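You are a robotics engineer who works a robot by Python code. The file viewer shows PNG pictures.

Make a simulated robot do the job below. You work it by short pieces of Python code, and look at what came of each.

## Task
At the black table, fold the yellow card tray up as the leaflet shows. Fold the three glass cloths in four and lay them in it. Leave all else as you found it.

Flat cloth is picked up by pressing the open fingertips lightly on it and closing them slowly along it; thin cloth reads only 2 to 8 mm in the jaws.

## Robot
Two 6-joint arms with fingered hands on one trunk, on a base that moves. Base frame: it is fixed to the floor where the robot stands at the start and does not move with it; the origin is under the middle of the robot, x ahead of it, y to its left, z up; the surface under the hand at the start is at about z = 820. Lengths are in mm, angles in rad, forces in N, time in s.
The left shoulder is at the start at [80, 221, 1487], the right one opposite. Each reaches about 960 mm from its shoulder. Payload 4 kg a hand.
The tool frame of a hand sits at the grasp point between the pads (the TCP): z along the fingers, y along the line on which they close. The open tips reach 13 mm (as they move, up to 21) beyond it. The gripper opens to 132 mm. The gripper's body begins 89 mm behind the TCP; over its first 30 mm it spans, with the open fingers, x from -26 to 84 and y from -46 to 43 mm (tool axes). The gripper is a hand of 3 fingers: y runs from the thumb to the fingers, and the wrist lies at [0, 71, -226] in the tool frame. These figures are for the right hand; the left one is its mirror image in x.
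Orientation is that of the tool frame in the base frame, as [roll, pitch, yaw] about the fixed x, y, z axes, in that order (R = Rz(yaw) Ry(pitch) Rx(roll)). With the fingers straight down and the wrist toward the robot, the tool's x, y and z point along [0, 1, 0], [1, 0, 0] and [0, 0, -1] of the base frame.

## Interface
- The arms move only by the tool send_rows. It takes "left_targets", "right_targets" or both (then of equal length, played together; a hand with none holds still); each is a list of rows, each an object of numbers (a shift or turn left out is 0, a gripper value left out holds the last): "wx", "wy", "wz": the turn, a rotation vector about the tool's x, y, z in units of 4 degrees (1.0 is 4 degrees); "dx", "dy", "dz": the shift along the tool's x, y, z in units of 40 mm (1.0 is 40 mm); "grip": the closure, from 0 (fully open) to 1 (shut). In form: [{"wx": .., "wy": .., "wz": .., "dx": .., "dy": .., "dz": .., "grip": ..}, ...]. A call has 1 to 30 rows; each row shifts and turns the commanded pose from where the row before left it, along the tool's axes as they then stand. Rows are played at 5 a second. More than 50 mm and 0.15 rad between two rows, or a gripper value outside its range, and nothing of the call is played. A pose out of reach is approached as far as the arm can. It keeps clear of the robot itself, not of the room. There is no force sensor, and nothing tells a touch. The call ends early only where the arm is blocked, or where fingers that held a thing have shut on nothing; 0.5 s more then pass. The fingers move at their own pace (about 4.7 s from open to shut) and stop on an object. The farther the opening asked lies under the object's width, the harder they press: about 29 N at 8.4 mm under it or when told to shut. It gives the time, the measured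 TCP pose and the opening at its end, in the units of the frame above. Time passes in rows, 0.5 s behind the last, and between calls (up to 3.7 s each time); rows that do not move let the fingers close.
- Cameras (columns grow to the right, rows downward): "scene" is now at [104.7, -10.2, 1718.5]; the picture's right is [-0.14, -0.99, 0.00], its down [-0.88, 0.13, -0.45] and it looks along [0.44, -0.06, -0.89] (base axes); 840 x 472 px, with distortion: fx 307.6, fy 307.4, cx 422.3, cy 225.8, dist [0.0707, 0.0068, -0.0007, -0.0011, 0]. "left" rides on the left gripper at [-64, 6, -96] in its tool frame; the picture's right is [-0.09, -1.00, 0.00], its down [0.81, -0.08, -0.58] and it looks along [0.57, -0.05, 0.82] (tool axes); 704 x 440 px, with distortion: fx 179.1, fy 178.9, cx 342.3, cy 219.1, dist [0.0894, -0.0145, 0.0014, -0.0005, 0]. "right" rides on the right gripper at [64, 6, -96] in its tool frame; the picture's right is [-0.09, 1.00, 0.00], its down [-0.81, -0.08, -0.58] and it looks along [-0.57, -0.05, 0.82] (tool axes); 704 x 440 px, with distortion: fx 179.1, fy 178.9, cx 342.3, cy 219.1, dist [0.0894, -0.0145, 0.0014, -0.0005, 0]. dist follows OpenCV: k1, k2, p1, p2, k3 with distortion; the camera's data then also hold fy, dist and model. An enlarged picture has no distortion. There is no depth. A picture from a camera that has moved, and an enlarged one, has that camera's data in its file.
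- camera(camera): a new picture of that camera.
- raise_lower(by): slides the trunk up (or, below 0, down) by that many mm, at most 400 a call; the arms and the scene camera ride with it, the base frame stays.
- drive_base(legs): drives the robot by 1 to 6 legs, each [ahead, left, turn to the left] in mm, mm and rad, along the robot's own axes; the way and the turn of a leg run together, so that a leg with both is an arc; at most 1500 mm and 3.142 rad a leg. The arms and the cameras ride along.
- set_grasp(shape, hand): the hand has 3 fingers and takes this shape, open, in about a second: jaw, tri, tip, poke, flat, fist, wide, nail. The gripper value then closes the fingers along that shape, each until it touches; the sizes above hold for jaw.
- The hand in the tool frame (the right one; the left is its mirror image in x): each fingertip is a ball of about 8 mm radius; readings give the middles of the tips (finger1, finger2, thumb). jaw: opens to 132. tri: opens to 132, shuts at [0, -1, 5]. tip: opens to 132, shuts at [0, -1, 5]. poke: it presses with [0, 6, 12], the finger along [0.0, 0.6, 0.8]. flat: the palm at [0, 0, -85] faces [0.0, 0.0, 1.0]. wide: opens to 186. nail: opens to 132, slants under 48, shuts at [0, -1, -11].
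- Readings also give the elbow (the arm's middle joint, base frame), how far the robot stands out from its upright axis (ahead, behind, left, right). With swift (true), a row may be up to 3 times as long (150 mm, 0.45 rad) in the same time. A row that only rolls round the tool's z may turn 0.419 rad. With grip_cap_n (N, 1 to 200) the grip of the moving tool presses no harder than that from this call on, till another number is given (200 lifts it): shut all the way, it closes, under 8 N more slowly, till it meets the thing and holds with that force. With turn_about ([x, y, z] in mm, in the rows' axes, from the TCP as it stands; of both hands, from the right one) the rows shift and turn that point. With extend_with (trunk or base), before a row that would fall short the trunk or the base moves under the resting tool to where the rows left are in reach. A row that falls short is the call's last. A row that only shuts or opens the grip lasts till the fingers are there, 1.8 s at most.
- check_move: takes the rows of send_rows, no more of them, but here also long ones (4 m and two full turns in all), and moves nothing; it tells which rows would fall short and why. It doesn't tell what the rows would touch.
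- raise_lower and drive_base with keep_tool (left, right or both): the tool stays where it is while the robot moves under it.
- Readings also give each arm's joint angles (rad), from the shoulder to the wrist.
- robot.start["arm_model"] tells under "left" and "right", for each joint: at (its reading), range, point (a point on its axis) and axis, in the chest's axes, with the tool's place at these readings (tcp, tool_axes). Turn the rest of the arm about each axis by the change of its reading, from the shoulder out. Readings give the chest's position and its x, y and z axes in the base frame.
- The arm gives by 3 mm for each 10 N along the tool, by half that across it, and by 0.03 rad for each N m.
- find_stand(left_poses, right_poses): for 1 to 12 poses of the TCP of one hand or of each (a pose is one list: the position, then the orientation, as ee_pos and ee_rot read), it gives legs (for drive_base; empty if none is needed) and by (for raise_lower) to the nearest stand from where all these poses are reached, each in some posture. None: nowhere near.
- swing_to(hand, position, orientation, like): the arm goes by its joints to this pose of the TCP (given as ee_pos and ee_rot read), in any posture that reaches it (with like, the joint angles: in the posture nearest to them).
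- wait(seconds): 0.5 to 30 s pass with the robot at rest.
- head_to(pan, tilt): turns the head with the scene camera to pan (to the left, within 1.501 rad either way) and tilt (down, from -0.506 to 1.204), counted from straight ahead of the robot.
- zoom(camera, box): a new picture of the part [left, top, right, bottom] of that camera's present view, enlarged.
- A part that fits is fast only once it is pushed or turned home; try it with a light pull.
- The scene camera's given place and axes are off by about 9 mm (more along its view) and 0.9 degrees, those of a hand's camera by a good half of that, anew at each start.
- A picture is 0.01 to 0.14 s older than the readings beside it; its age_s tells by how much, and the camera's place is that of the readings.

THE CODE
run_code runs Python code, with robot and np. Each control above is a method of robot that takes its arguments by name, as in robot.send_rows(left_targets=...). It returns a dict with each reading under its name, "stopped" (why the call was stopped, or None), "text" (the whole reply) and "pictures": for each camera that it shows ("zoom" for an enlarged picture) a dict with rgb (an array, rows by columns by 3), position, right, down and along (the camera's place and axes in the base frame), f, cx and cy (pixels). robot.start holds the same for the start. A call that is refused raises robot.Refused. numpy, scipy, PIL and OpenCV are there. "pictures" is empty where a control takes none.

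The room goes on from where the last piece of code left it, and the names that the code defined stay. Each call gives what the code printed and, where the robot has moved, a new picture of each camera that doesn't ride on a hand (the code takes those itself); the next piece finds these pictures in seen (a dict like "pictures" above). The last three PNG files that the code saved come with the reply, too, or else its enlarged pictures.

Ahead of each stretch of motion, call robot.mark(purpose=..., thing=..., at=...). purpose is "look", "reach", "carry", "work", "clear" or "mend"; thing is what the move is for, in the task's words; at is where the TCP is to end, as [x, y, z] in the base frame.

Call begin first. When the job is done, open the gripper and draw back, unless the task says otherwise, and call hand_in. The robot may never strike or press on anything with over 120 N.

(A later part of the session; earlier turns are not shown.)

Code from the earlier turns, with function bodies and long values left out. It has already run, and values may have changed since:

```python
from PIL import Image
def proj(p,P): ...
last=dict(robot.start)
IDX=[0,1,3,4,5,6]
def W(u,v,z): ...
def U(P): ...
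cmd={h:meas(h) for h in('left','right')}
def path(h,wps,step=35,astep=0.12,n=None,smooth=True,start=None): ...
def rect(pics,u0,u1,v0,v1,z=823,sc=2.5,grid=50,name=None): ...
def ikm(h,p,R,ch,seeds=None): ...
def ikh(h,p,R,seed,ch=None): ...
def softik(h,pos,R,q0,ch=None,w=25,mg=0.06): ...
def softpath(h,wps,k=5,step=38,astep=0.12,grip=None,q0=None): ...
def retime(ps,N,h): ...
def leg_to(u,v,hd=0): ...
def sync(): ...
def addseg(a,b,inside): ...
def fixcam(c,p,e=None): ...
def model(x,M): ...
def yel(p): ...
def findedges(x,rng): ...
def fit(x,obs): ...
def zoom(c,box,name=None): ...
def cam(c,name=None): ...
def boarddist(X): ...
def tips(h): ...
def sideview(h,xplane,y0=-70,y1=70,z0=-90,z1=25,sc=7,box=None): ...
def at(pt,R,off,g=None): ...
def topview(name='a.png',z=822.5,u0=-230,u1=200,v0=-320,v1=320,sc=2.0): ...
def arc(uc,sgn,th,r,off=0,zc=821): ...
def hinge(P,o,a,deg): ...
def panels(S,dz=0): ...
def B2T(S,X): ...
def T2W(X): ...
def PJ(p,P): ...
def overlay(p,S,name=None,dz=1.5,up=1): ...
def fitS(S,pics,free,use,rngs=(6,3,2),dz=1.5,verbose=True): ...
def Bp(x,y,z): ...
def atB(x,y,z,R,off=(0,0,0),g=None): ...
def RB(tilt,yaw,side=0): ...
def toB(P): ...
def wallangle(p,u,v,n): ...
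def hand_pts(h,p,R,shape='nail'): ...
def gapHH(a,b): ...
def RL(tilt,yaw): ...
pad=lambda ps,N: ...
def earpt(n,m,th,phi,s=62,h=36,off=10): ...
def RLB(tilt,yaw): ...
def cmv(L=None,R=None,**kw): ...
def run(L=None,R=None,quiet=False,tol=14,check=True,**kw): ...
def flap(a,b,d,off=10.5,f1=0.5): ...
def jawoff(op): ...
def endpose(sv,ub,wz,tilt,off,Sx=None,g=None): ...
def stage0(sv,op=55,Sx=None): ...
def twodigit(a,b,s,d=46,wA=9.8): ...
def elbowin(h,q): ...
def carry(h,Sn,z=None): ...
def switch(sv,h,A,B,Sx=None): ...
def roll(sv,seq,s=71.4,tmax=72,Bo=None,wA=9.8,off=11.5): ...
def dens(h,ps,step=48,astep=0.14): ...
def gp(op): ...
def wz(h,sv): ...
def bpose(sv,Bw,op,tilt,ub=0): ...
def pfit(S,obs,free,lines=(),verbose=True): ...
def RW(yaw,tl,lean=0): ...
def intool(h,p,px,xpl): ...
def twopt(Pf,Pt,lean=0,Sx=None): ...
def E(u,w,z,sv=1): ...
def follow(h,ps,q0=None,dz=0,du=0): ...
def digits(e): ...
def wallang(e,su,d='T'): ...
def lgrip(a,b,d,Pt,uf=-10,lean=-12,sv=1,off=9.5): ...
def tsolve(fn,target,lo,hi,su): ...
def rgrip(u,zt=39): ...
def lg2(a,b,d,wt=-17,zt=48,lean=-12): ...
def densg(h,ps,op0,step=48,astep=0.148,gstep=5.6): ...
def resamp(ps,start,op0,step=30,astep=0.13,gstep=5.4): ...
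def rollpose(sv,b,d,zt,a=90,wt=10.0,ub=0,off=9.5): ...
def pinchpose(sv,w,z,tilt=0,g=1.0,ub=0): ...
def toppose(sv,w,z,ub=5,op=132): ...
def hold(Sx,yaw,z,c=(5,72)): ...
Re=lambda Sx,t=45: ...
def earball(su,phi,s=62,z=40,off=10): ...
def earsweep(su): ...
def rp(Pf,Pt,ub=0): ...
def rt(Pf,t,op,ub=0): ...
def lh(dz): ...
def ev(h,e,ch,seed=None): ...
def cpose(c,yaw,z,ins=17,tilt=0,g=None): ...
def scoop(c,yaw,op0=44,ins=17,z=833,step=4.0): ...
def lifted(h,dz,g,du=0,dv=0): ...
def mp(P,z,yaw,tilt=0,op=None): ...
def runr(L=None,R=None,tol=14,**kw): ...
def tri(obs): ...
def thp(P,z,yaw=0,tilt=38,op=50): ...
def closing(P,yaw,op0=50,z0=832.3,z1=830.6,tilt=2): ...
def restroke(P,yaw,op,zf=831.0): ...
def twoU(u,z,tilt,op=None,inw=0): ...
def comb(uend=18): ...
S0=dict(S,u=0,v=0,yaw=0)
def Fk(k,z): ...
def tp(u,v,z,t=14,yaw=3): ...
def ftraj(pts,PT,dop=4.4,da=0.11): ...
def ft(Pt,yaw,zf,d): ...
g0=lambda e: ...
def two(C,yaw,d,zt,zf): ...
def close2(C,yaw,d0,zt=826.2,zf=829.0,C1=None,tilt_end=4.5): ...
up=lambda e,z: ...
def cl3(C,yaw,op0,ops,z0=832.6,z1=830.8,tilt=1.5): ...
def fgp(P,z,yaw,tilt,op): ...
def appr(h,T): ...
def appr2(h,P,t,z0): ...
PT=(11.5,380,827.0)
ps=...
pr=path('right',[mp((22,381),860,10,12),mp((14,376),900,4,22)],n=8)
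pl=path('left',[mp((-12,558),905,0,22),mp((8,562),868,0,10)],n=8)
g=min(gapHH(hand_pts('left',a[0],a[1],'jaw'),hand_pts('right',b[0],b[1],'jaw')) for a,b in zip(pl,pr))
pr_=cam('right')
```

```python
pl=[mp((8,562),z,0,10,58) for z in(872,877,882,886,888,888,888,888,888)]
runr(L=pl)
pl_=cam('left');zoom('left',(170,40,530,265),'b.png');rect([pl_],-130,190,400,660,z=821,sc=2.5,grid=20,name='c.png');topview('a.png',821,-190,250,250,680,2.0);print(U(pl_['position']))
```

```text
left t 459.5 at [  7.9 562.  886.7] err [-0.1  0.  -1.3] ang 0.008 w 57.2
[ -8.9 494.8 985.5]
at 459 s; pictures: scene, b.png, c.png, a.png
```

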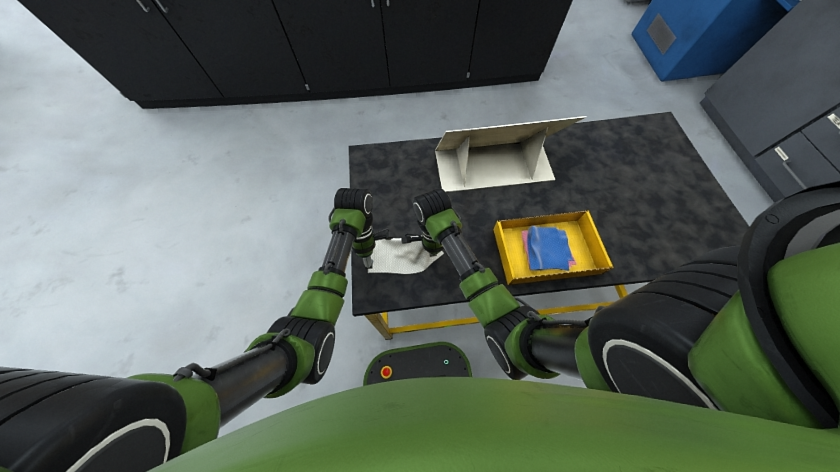

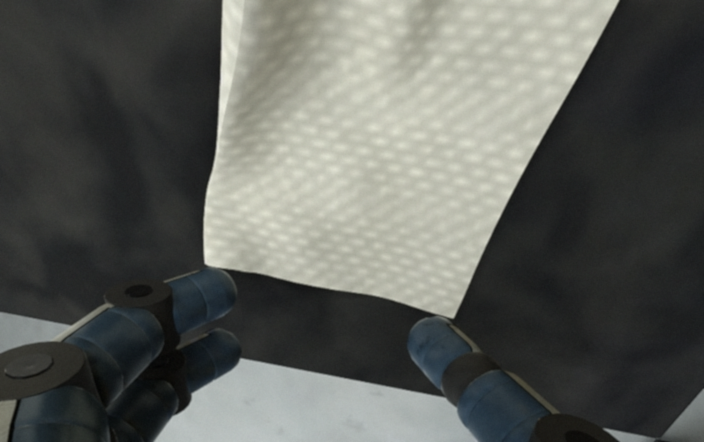

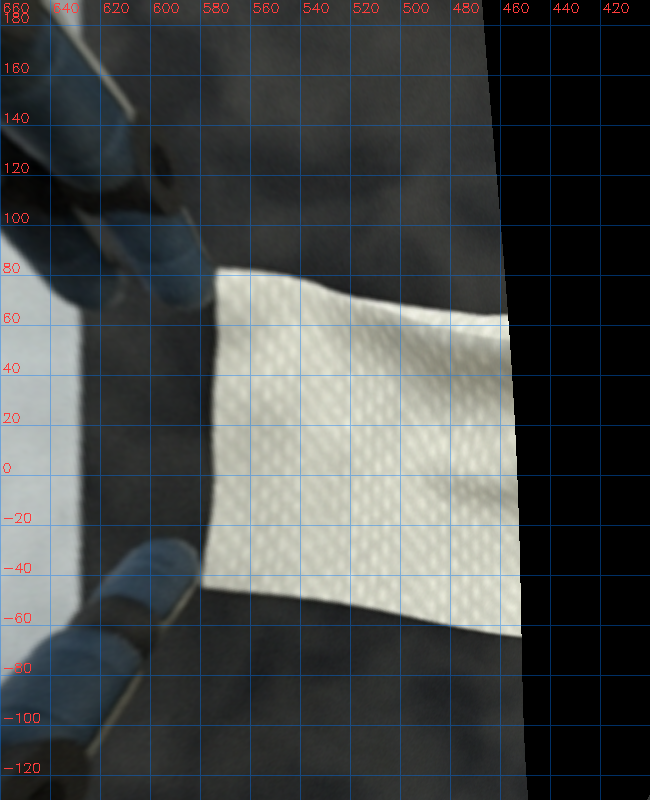

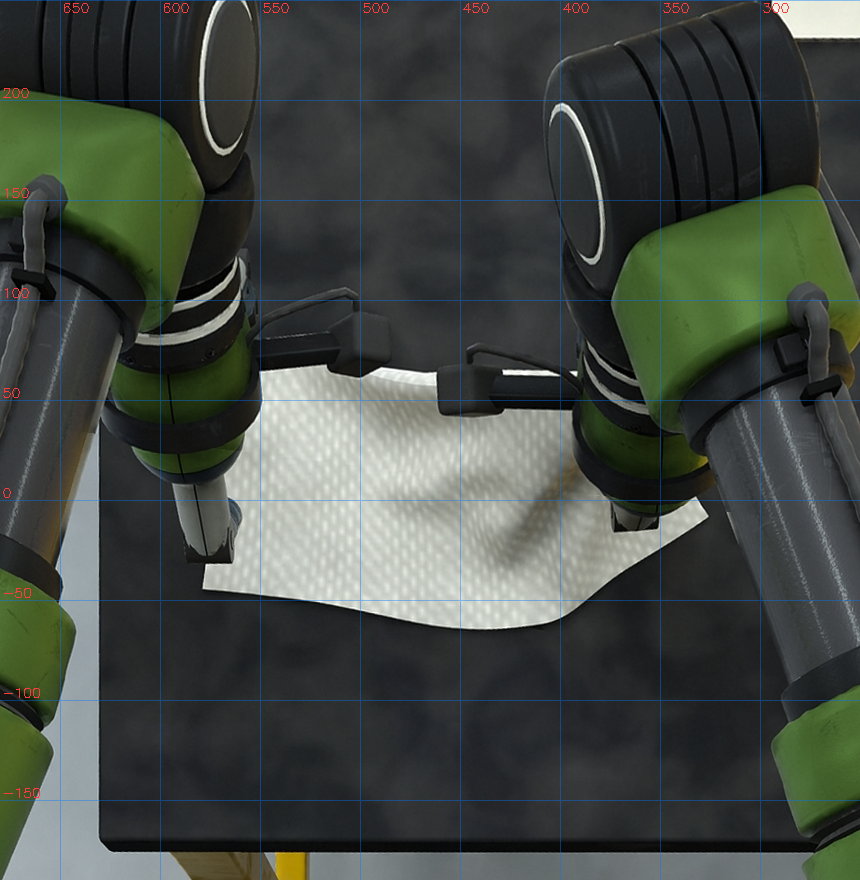

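```python
ps=path('left',[thp((-28,556),845,0,24,58),thp((-26,553),826.6,0,28,58)],n=5)
ps+=[thp((-26-62*k/8,553+3*k/8),826.6,0,28,58) for k in range(0,9)]
ps=[g0(e) for e in ps]
g=min(gapHH(hand_pts('left',a[0],a[1],'jaw'),hand_pts('right',*cmd['right'],'jaw')) for a in ps);print(g);assert g>8
robot.mark(purpose='mend',thing='white glass cloth',at=[float(x) for x in ps[-1][0]])
runr(L=ps)
pl_=cam('left');zoom('left',(130,20,530,270),'b.png');rect([pl_],-130,190,400,660,z=821,sc=2.5,grid=20,name='c.png');topview('a.png',821,-190,250,250,680,2.0);print(U(pl_['position']))
```

```text
16.732470233778493
left t 462.7 at [-55.4 555.7 852. ] err [ 1.4 -0.3  3.7] ang 0.007 w 56.8
[-101.7  488.   941. ]
at 463 s; pictures: scene, b.png, c.png, a.png
```

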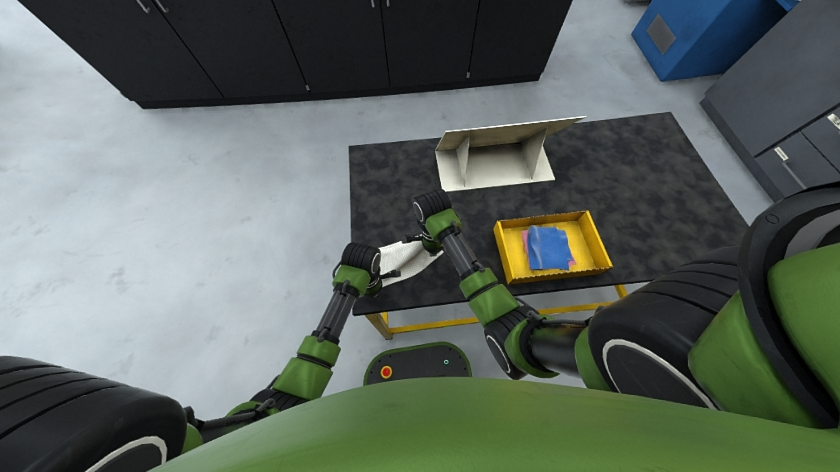

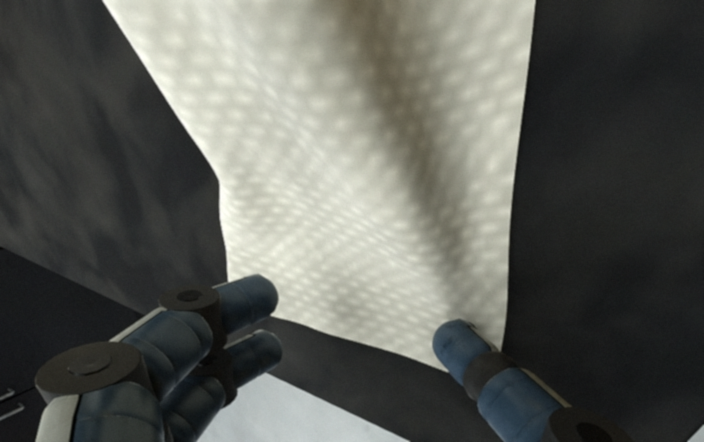

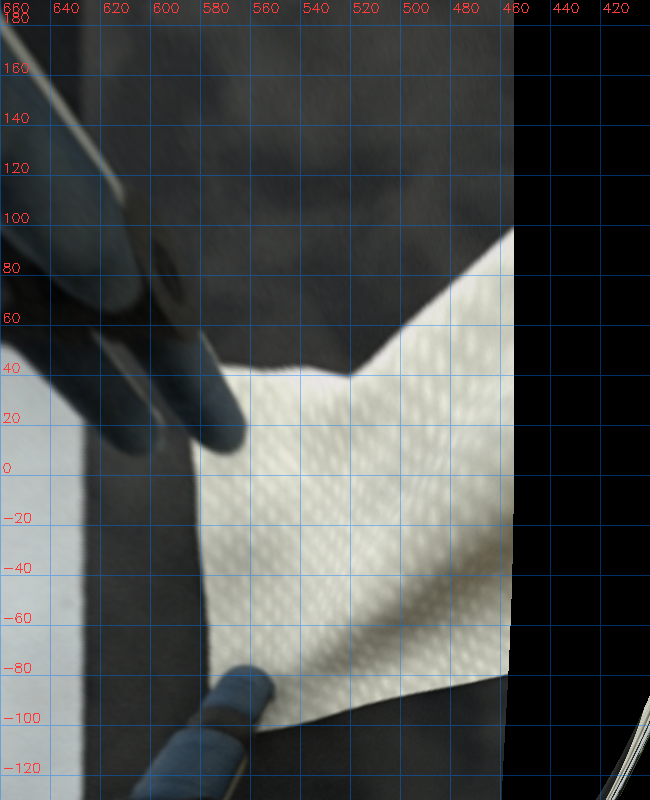

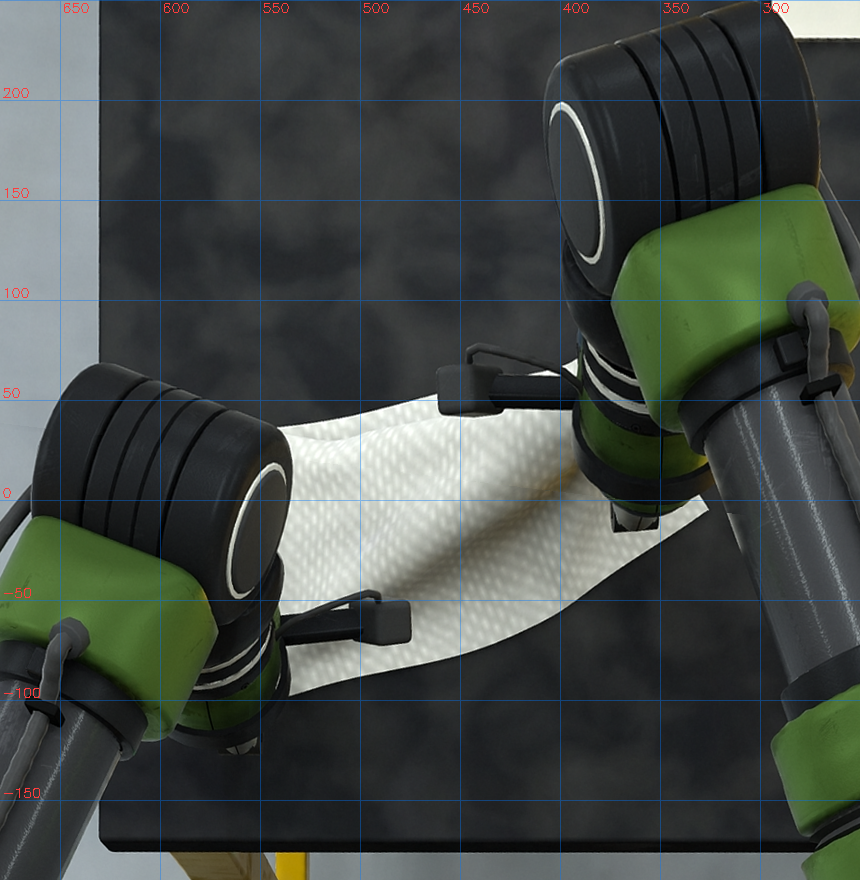

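```python
e=twopt((31,546,845),(-49,546,843),0,S0)
ps=path('left',[g0(thp((-86,556),845,0,27,58)),twopt((10,549,872),(-66,549,853),0,S0),twopt((33,546,858),(-46,546,851),0,S0),e],n=9)
ps=[(p,R,e[2]) for p,R,g in ps]
g=min(gapHH(hand_pts('left',a[0],a[1],'jaw'),hand_pts('right',*cmd['right'],'jaw')) for a in ps);print(g)
pr=None
if g<12:
    pr=path('right',[mp((12,366),900,2,24)],n=4)
    g=min(gapHH(hand_pts('left',a[0],a[1],'jaw'),hand_pts('right',b[0],b[1],'jaw')) for a,b in zip(ps,pad(pr,9)));print(g)
print(cmv(ps,pr))
```

```text
11.887950558274426
18.749548431350078
(True, 'every row is in reach')
at 463 s; pictures: scene
```

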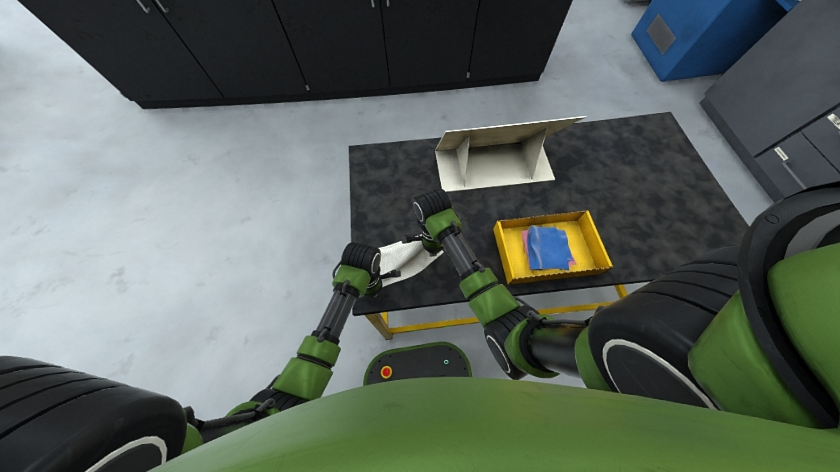

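```python
e=twopt((36,546,857),(-44,546,851),0,S0)
ps=path('left',[g0(thp((-86,556),845,0,27,58)),twopt((10,549,872),(-66,549,853),0,S0),e],n=8)
ps=[(p,R,e[2]) for p,R,g in ps]
robot.mark(purpose='mend',thing='white glass cloth',at=[float(x) for x in ps[-1][0]])
runr(L=ps);print(tips('left'),last['left_fingertips'])
pl_=cam('left');zl=zoom('left',(200,90,420,228),'b.png');rect([pl_,zl],-130,120,420,620,z=821,sc=3.5,grid=10,name='c.png');topview('a.png',821,-190,250,250,680,2.0);print(U(pl_['position']))
```

```text
left t 465.0 at [ -4.  545.6 859.7] err [-0.2 -0.4  0.7] ang 0.004 w 63.6
[[ 35.8 533.9 858.2]
 [ 34.9 558.2 857.3]
 [-44.3 545.  853.1]] [[-11.8, 39.6, 4.5], [12.5, 38.7, 5.2], [-0.5, -40.6, 3.6]]
[-10.  478.3 960. ]
at 465 s; pictures: scene, b.png, c.png, a.png
```

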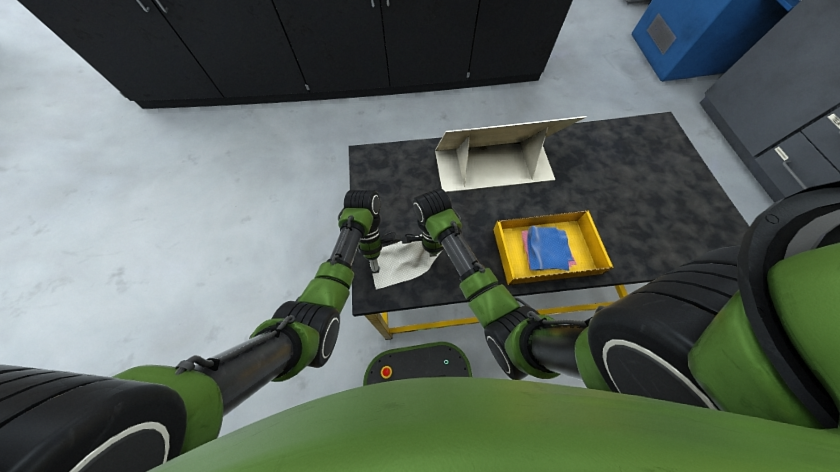

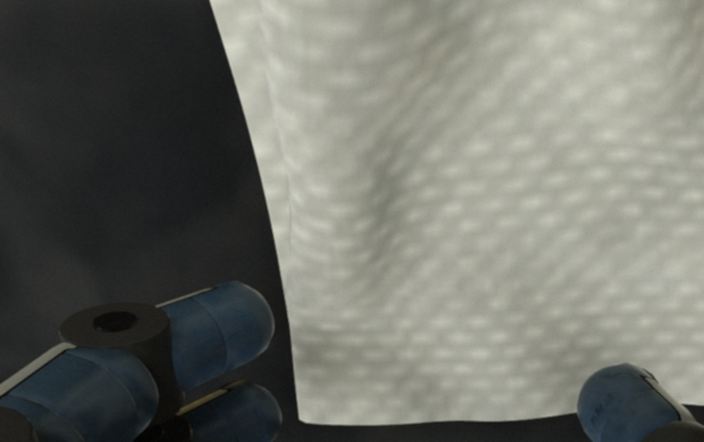

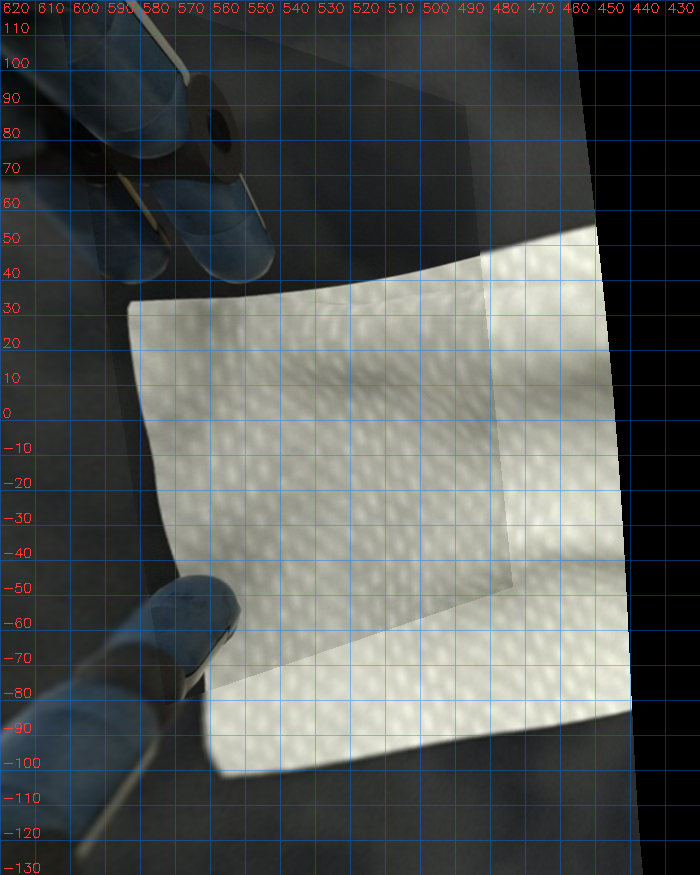

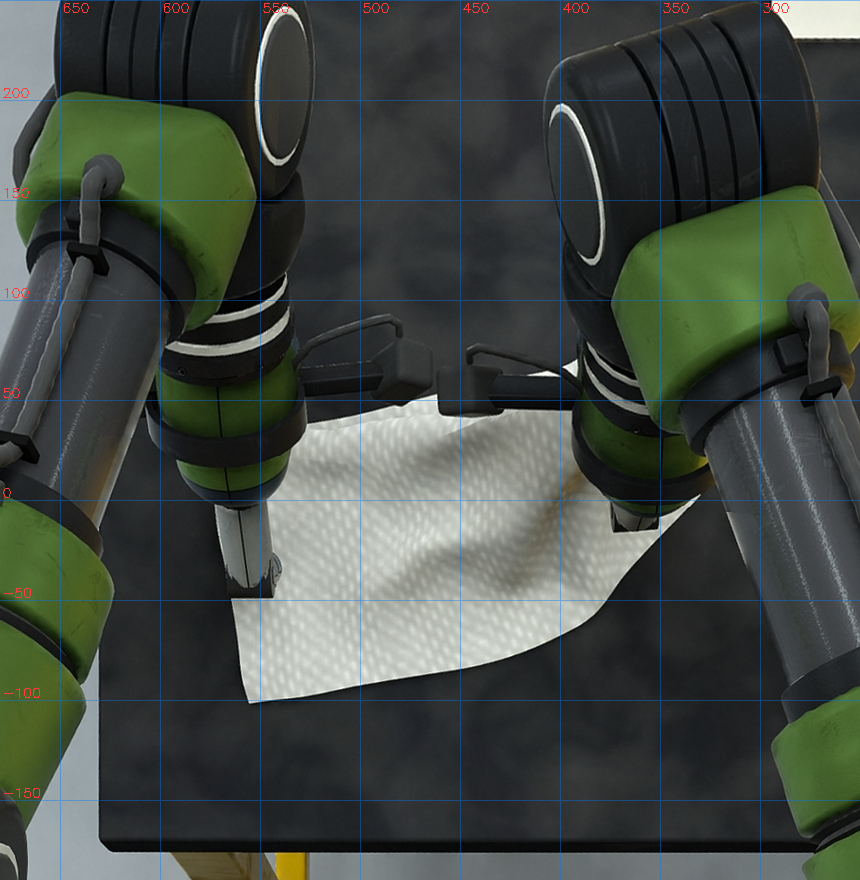

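```python
y11=np.array([np.cos(np.radians(11)),np.sin(np.radians(11))])
F=np.array([34.5,511]);T=F-80*y11
def FT(df,dt,zf,zt): return twopt((*(F+df*y11),zf),(*(T+dt*y11),zt),0,S0)
ps=[g0(e) for e in path('left',[twopt((42,530,850),(-37,520,848),0,S0),FT(8,8,838,839),FT(2,2,833.5,835),FT(0,0,827.5,827.3)],step=8,astep=0.07)]
ps+=[g0(FT(0,0,827.4,827.3))]
ps+=[FT(x,0,827.4,827.3) for x in np.arange(4,33,4)]
g=min(gapHH(hand_pts('left',a[0],a[1],'jaw'),hand_pts('right',*cmd['right'],'jaw')) for a in ps);print(g,len(ps),cmv(ps,None));assert g>8
robot.mark(purpose='mend',thing='white glass cloth',at=[float(x) for x in ps[-1][0]])
runr(L=ps);print(tips('left'),last['left_fingertips'])
pl_=cam('left');zl=zoom('left',(170,60,530,285),'b.png');rect([pl_,zl],-130,140,420,620,z=821,sc=3.5,grid=10,name='c.png');topview('a.png',821,-190,250,250,680,2.0);print(U(pl_['position']))
```

```text
15.214643150017892 17 (True, 'every row is in reach')
left t 469.0 at [ 12.1 505.3 835.1] err [ 0.7 -1.2  2.7] ang 0.005 w 72.8
[[ 61.2 502.9 829.1]
 [ 57.2 526.1 828.9]
 [-27.6 497.  831.3]] [[-11.7, 47.7, 6.3], [11.8, 48.2, 6.4], [-0.5, -40.6, 3.6]]
[ 25.9 439.3 935.4]
at 470 s; pictures: scene, b.png, c.png, a.png
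```

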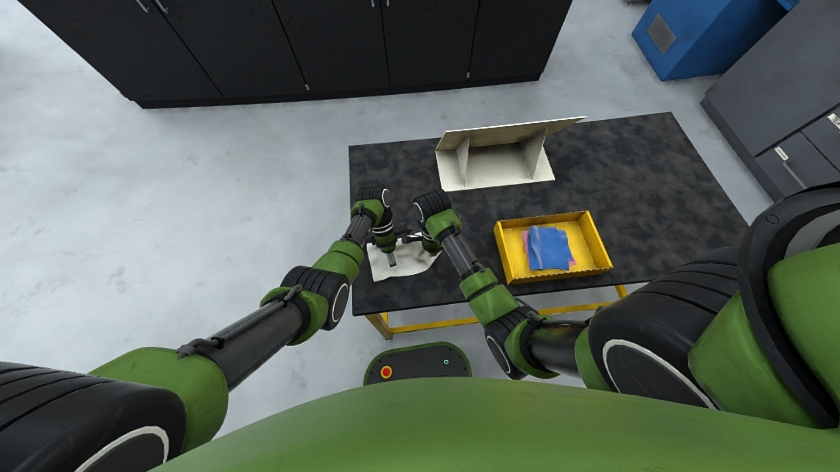

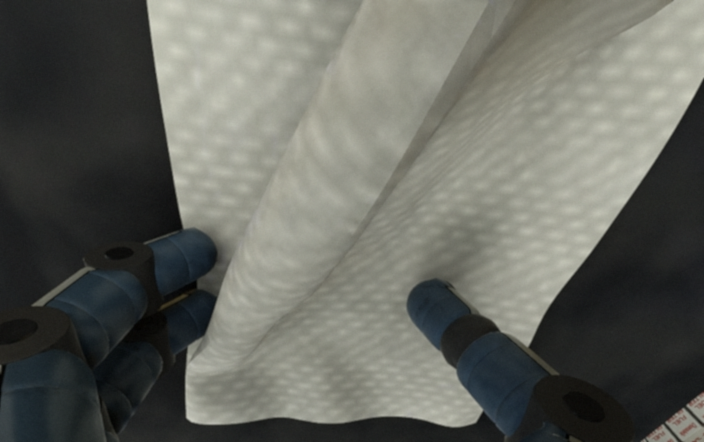

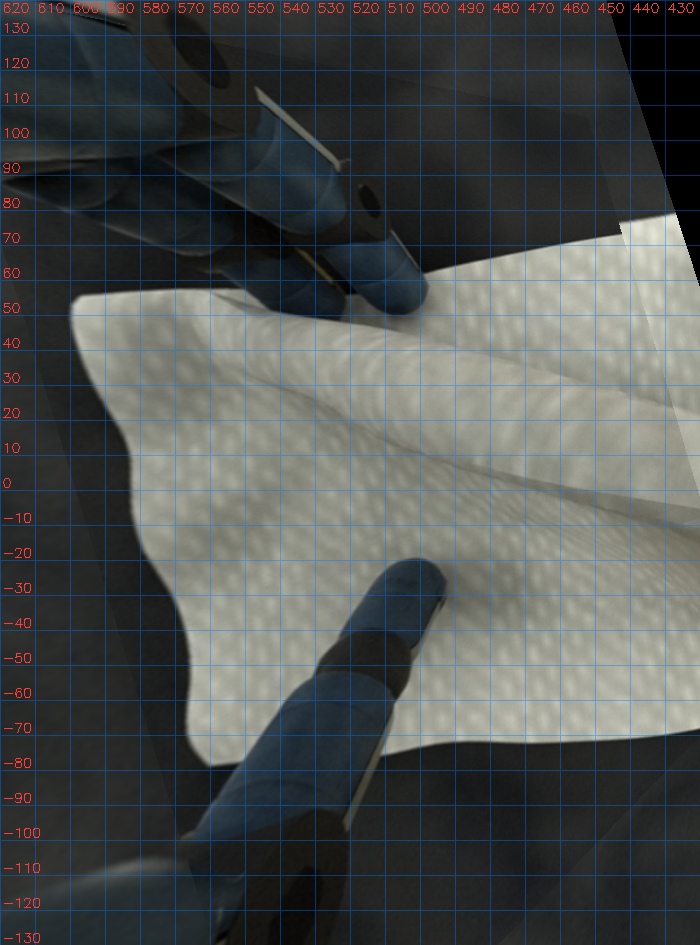

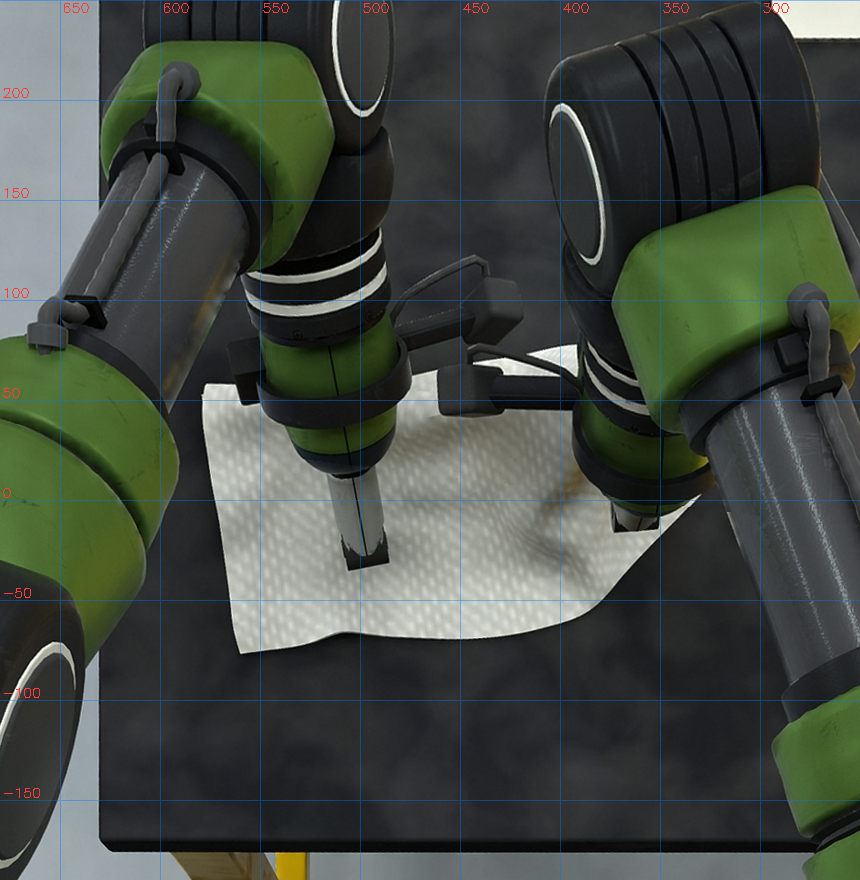

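```python
pl_=cam('left');pr_=cam('right')
def enh(p,name,lo=90,hi=235):
    im=np.asarray(p['rgb']).astype(float);Image.fromarray(np.clip((im-lo)/(hi-lo)*255,0,255).astype(np.uint8)).resize((im.shape[1]*3//2,im.shape[0]*3//2),Image.BICUBIC).save(name)
enh(pl_,'a.png',40,215);enh(pr_,'b.png',40,240)
c=cam('scene');uv=proj(c,[W(0,470,850)])[0];zs=zoom('scene',(uv[0]-50,uv[1]-28,uv[0]+50,uv[1]+28));enh(zs,'c.png',140,255)
```

```text
at 470 s; pictures: a.png, b.png, c.png
```

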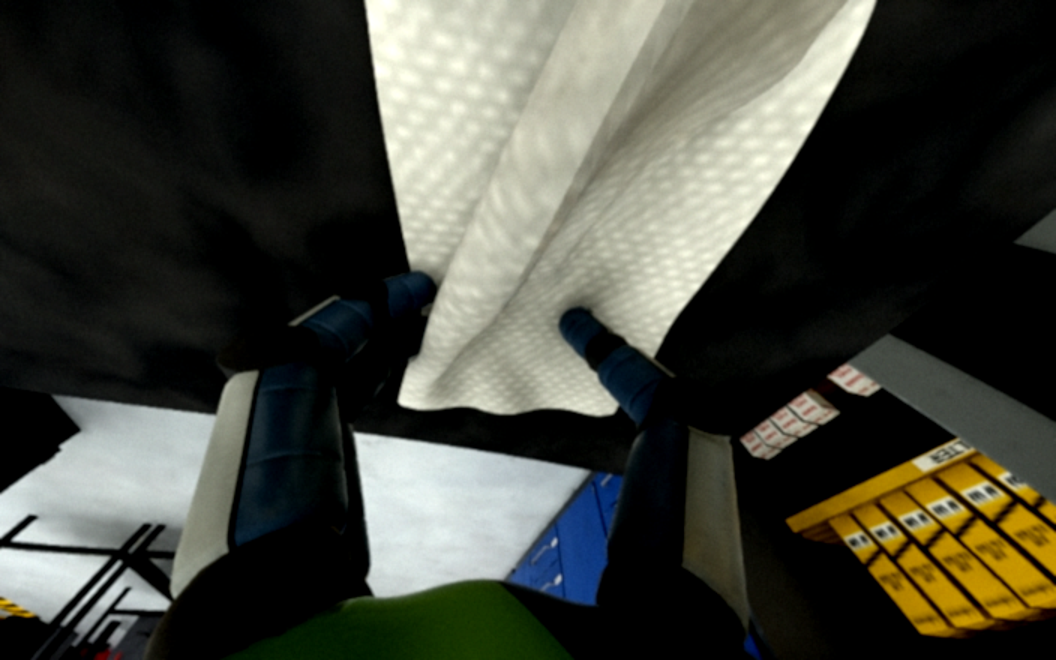

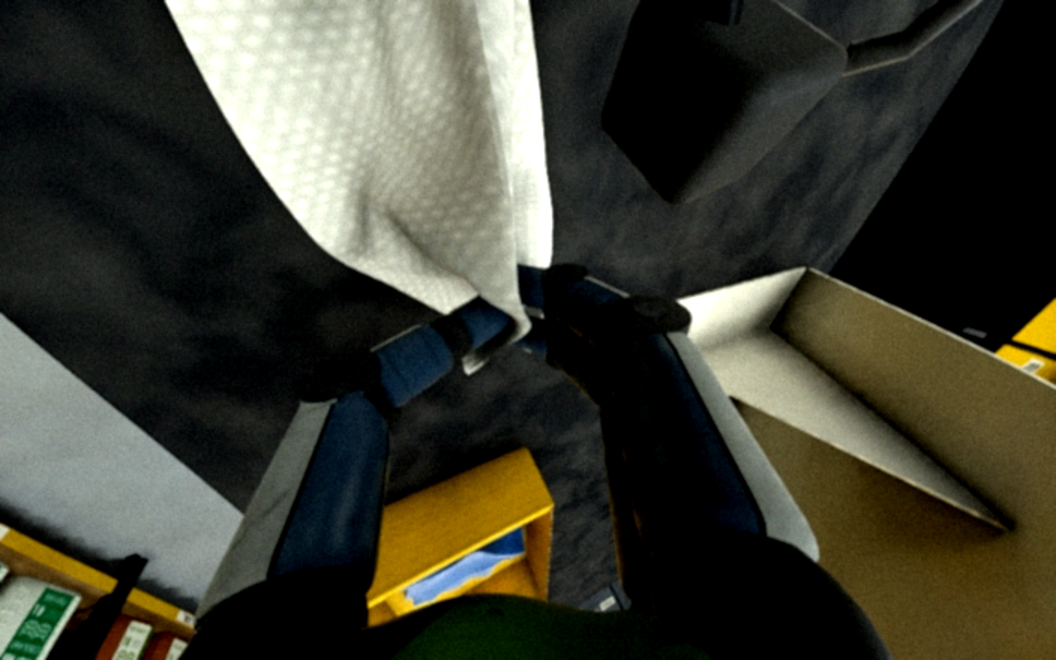

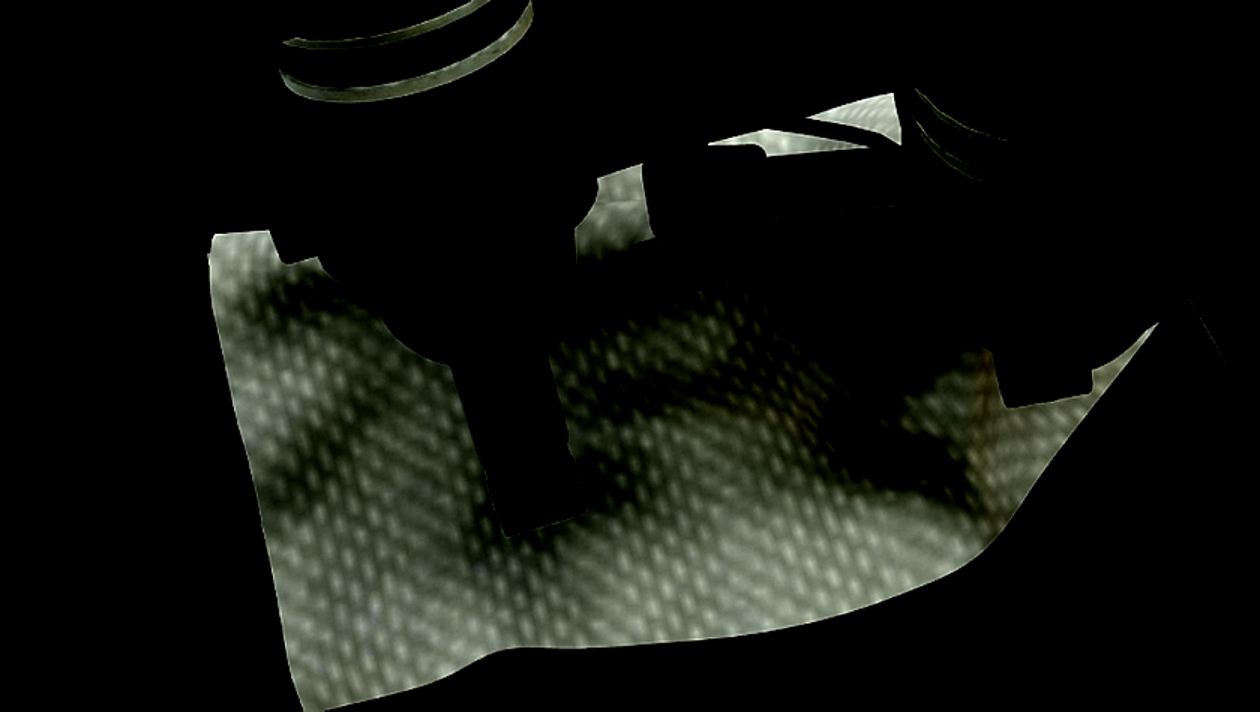

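```python
e=twopt((74,531,856),(6,535,858),0,S0)
pl=path('left',[twopt((64,516,842),(-26,498,846),0,S0),twopt((72,526,854),(-8,520,858),0,S0),e],n=8)
pl=[(p,R,e[2]) for p,R,g in pl]
pr=path('right',[mp((14,374),920,4,26)],n=6)
g=min(gapHH(hand_pts('left',a[0],a[1],'jaw'),hand_pts('right',b[0],b[1],'jaw')) for a,b in zip(pl,pad(pr,8)));print(g);assert g>8
robot.mark(purpose='mend',thing='white glass cloth',at=[float(x) for x in pl[-1][0]])
runr(L=pl,R=pr);print(tips('left'),last['left_fingertips'])
pl_=cam('left');zl=zoom('left',(200,60,480,235));enh(zl,'b.png',40,215);rect([pl_,zl],-130,140,420,620,z=821,sc=3.5,grid=10,name='c.png');topview('a.png',821,-190,250,250,680,2.0);print(U(pl_['position']))
```

```text
29.08984469112545
STOP stopped in row 3 (left hand): the held thing left the tool; the comman 51.9 9.2
left t 472.3 at [ 40.6 533.  862. ] err [-0.  0.  0.] ang 0.009 w 52.1
right t 472.3 at [ 13.7 374.1 920.1] err [-0.3  0.1  0.1] ang 0.003 w 9.2
[[ 73.9 519.5 855.4]
 [ 75.2 542.7 855.6]
 [  5.4 534.5 859.1]] [[-11.7, 34.1, 5.6], [11.5, 34.2, 5.3], [-0.3, -35.2, 4.0]]
[ 41.7 466.  962.2]
at 472 s; pictures: scene, b.png, c.png, a.png
```

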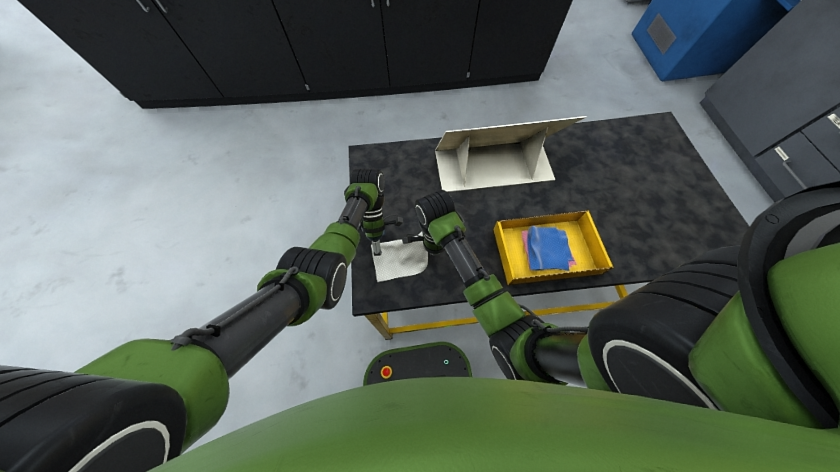

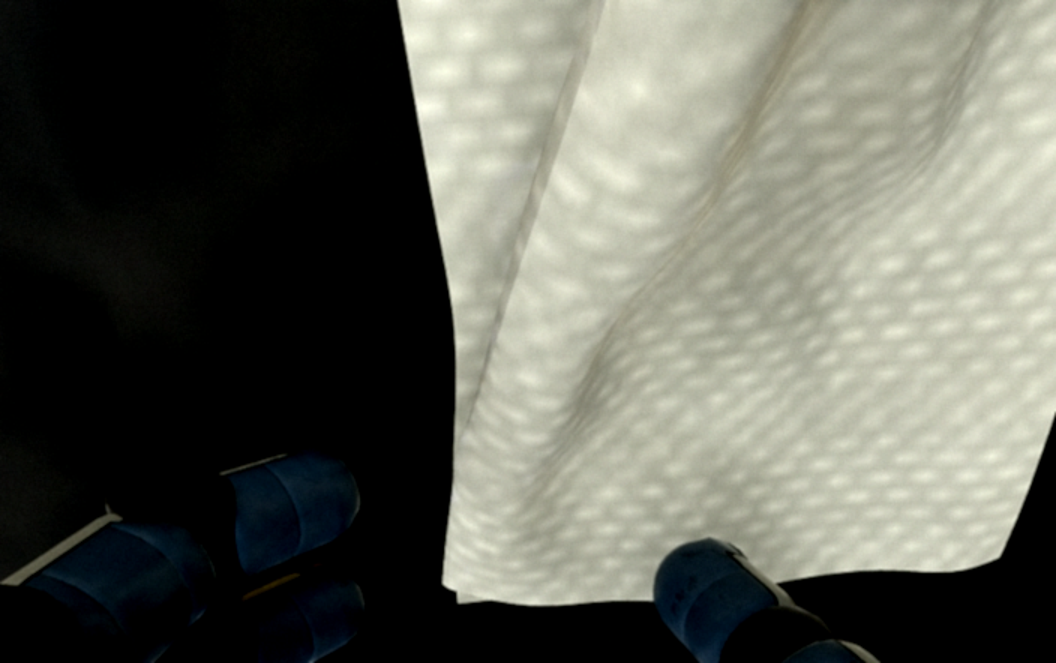

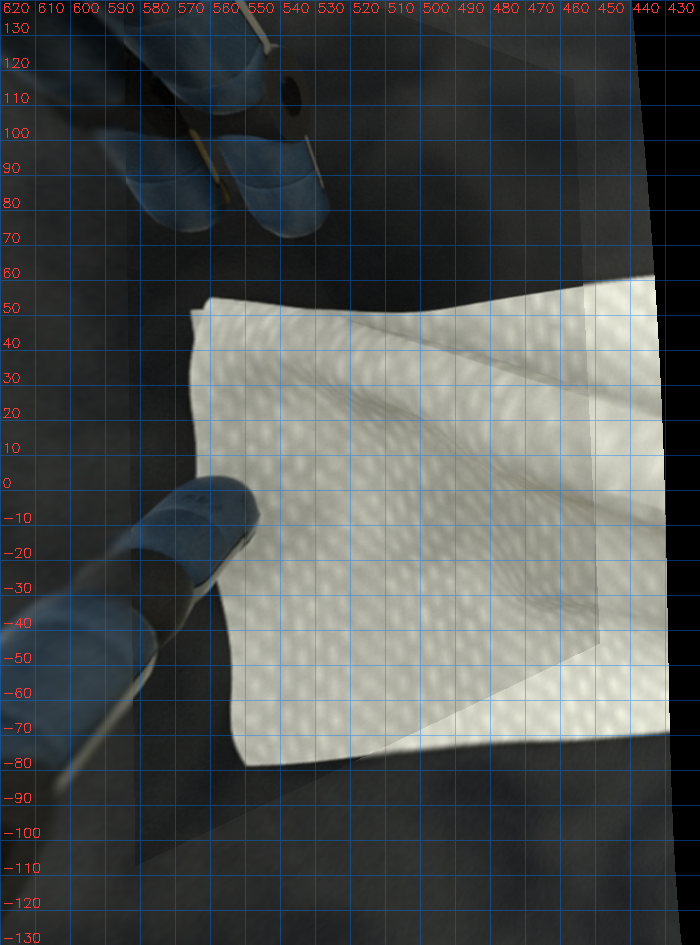

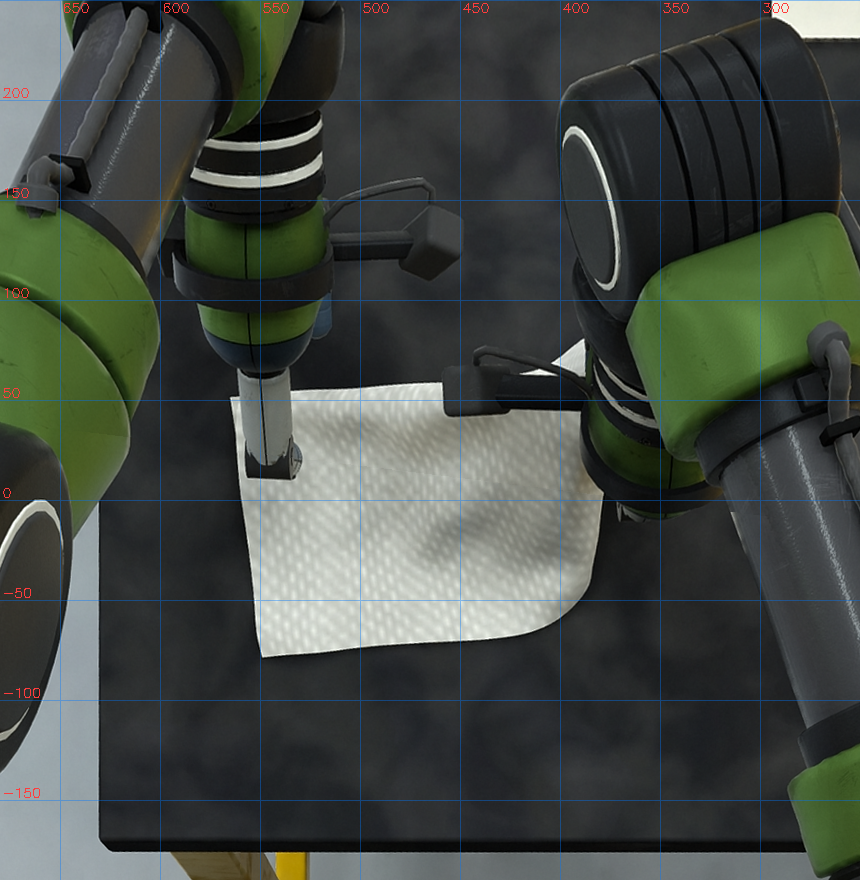

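```python
PT=(13,521,834.5)
ps=path('left',[ft((9,526,848),-8,848,68),ft(PT,-12,835,64)],n=5);ps=[(p,R,gp(47.6)) for p,R,g in ps]
ds=[60,55.5,51,46.5,42,37.5,33,28.5,24,19.5]
ps+=[ft((13+5*k/9,521-1*k/9,834.3),-12,834.2,d) for k,d in enumerate(ds)]
e=ps[-1];ps+=[(e[0]-np.array([0,0,1.5]),e[1],1.0)]*4
g=min(gapHH(hand_pts('left',a[0],a[1],'jaw'),hand_pts('right',*cmd['right'],'jaw')) for a in ps);print(g);assert g>8
robot.mark(purpose='mend',thing='white glass cloth',at=[float(x) for x in ps[-1][0]])
runr(L=ps);print(tips('left'),last['left_fingertips'])
pl_=cam('left');zl=zoom('left',(200,90,480,265));enh(zl,'b.png',20,215);rect([pl_,zl],-130,140,420,620,z=821,sc=3.5,grid=10,name='c.png');topview('a.png',821,-190,250,250,680,2.0);print(U(pl_['position']))
```

```text
42.16145323398578
left t 476.7 at [ 28.1 517.8 838. ] err [ 0.1 -0.1  0.3] ang 0.005 w 9.5
[[ 33.5 503.9 835.3]
 [ 37.7 527.9 835.8]
 [ 23.5 519.4 839.3]] [[-12.4, 8.1, 2.7], [11.9, 7.2, 2.2], [0.6, -4.9, -1.3]]
[ 15.5 451.7 938.3]
at 477 s; pictures: scene, b.png, c.png, a.png
```

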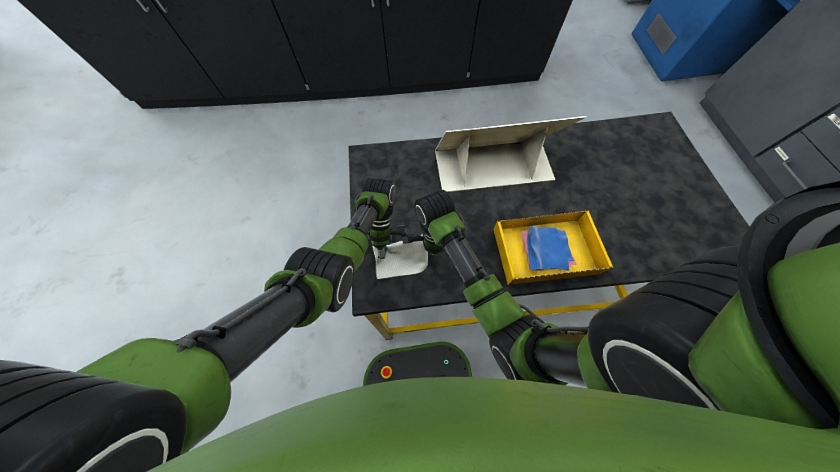

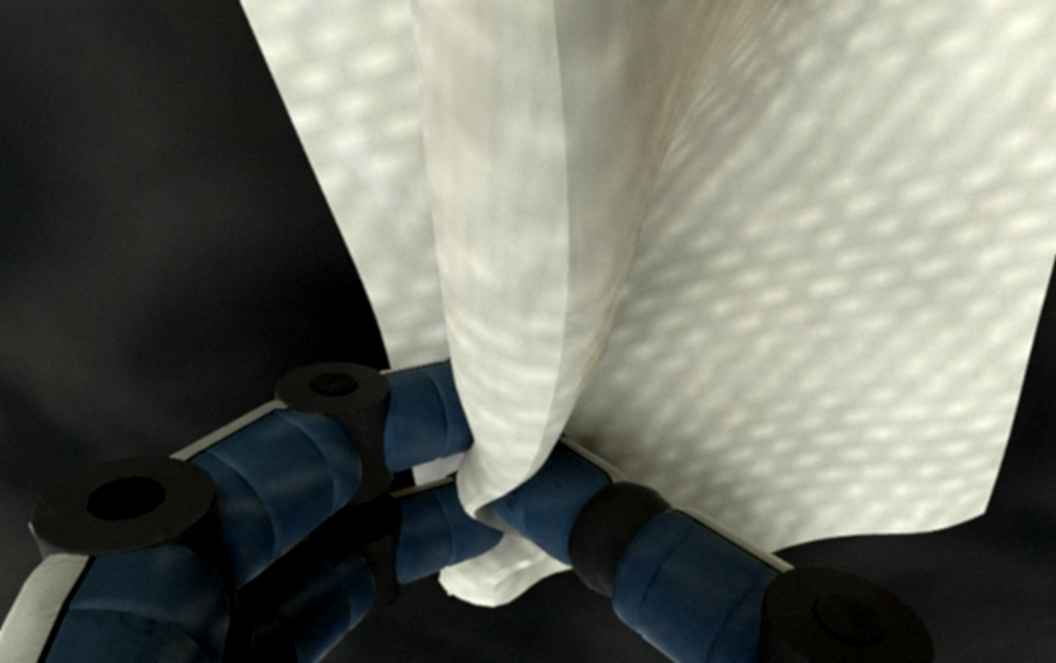

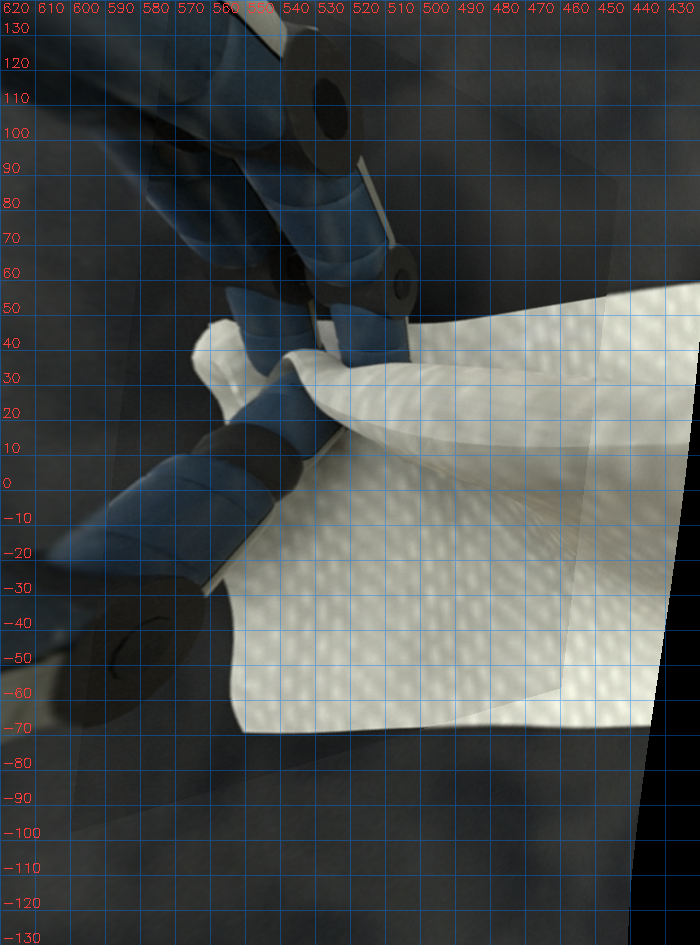

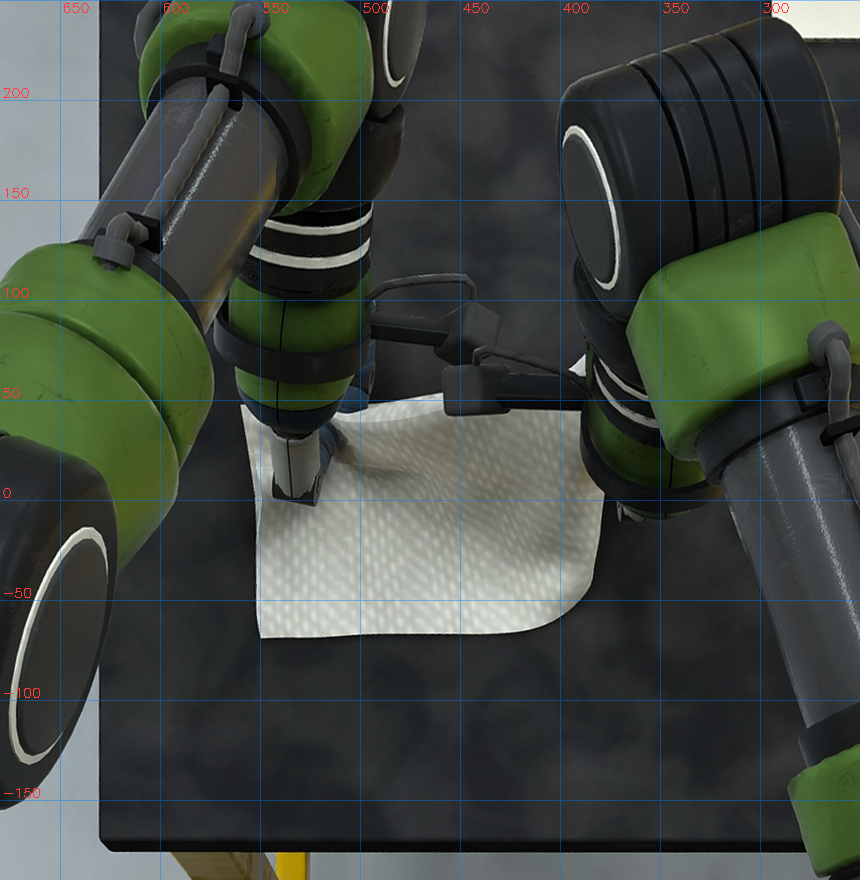

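```python
def two2(u,z,t,vl=543,vr=375,op=None): return mp((u,vl),z,-10,t+5,op),mp((u,vr),z,-10,t-3,op)
wl=[mp((24,524),862,-12,10),mp((8,538),912,-11,27),two2(-25,945,32)[0]]
wr=[mp((14,374),921,0,26),mp((4,375),928,-7,27),two2(-25,945,32)[1]]
wp=[two2(-140,955,38),two2(-198,943,41),two2(-208,903,42)]
pl=path('left',wl,n=6);pr=path('right',wr,n=6)
pl2=path('left',[w[0] for w in wp],step=24,start=pl[-1][:2]);pr2=path('right',[w[1] for w in wp],n=len(pl2),start=pr[-1][:2])
wp=[two2(-183,876,39),two2(-135,864,32),two2(-80,857,22),two2(-25,849,13),two2(30,840,7)]
pl3=path('left',[w[0] for w in wp],step=19,astep=0.08,start=pl2[-1][:2]);pr3=path('right',[w[1] for w in wp],n=len(pl3),start=pr2[-1][:2])
Lp=pl+pl2+pl3;Rp=pr+pr2+pr3
print([round(gapHH(hand_pts('left',a[0],a[1],'jaw'),hand_pts('right',b[0],b[1],'jaw'))) for a,b in zip(Lp,Rp)])
print([round(np.linalg.norm(a[0]-b[0])) for a,b in zip(Lp,Rp)][:8])
for h,ps in(('left',Lp),('right',Rp)):
    q,w,mm=follow(h,ps);print(np.round(q[IDX],2),round(w,2),np.round(mm,2))
print(cmv(Lp,Rp))
```

```text
[32, 16, 4, 0, 4, 14, 14, 13, 13, 13, 13, 13, 13, 13, 13, 13, 13, 13, 13, 14, 14, 14, 14, 14, 14, 14, 15, 15, 15]
[163, 161, 161, 163, 166, 168, 168, 168]
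[-0.3  0.3  1.1  0.1 -1.8  0.1] 0.0 [0.8 0.5 0.4 2.8 0.1 2.1]
[-0.2  0.3  0.9  0.3 -1.9  0.4] 0.0 [0.8 0.6 0.5 2.6 0.1 1.8]
(True, 'every row is in reach')
at 477 s; pictures: scene
```

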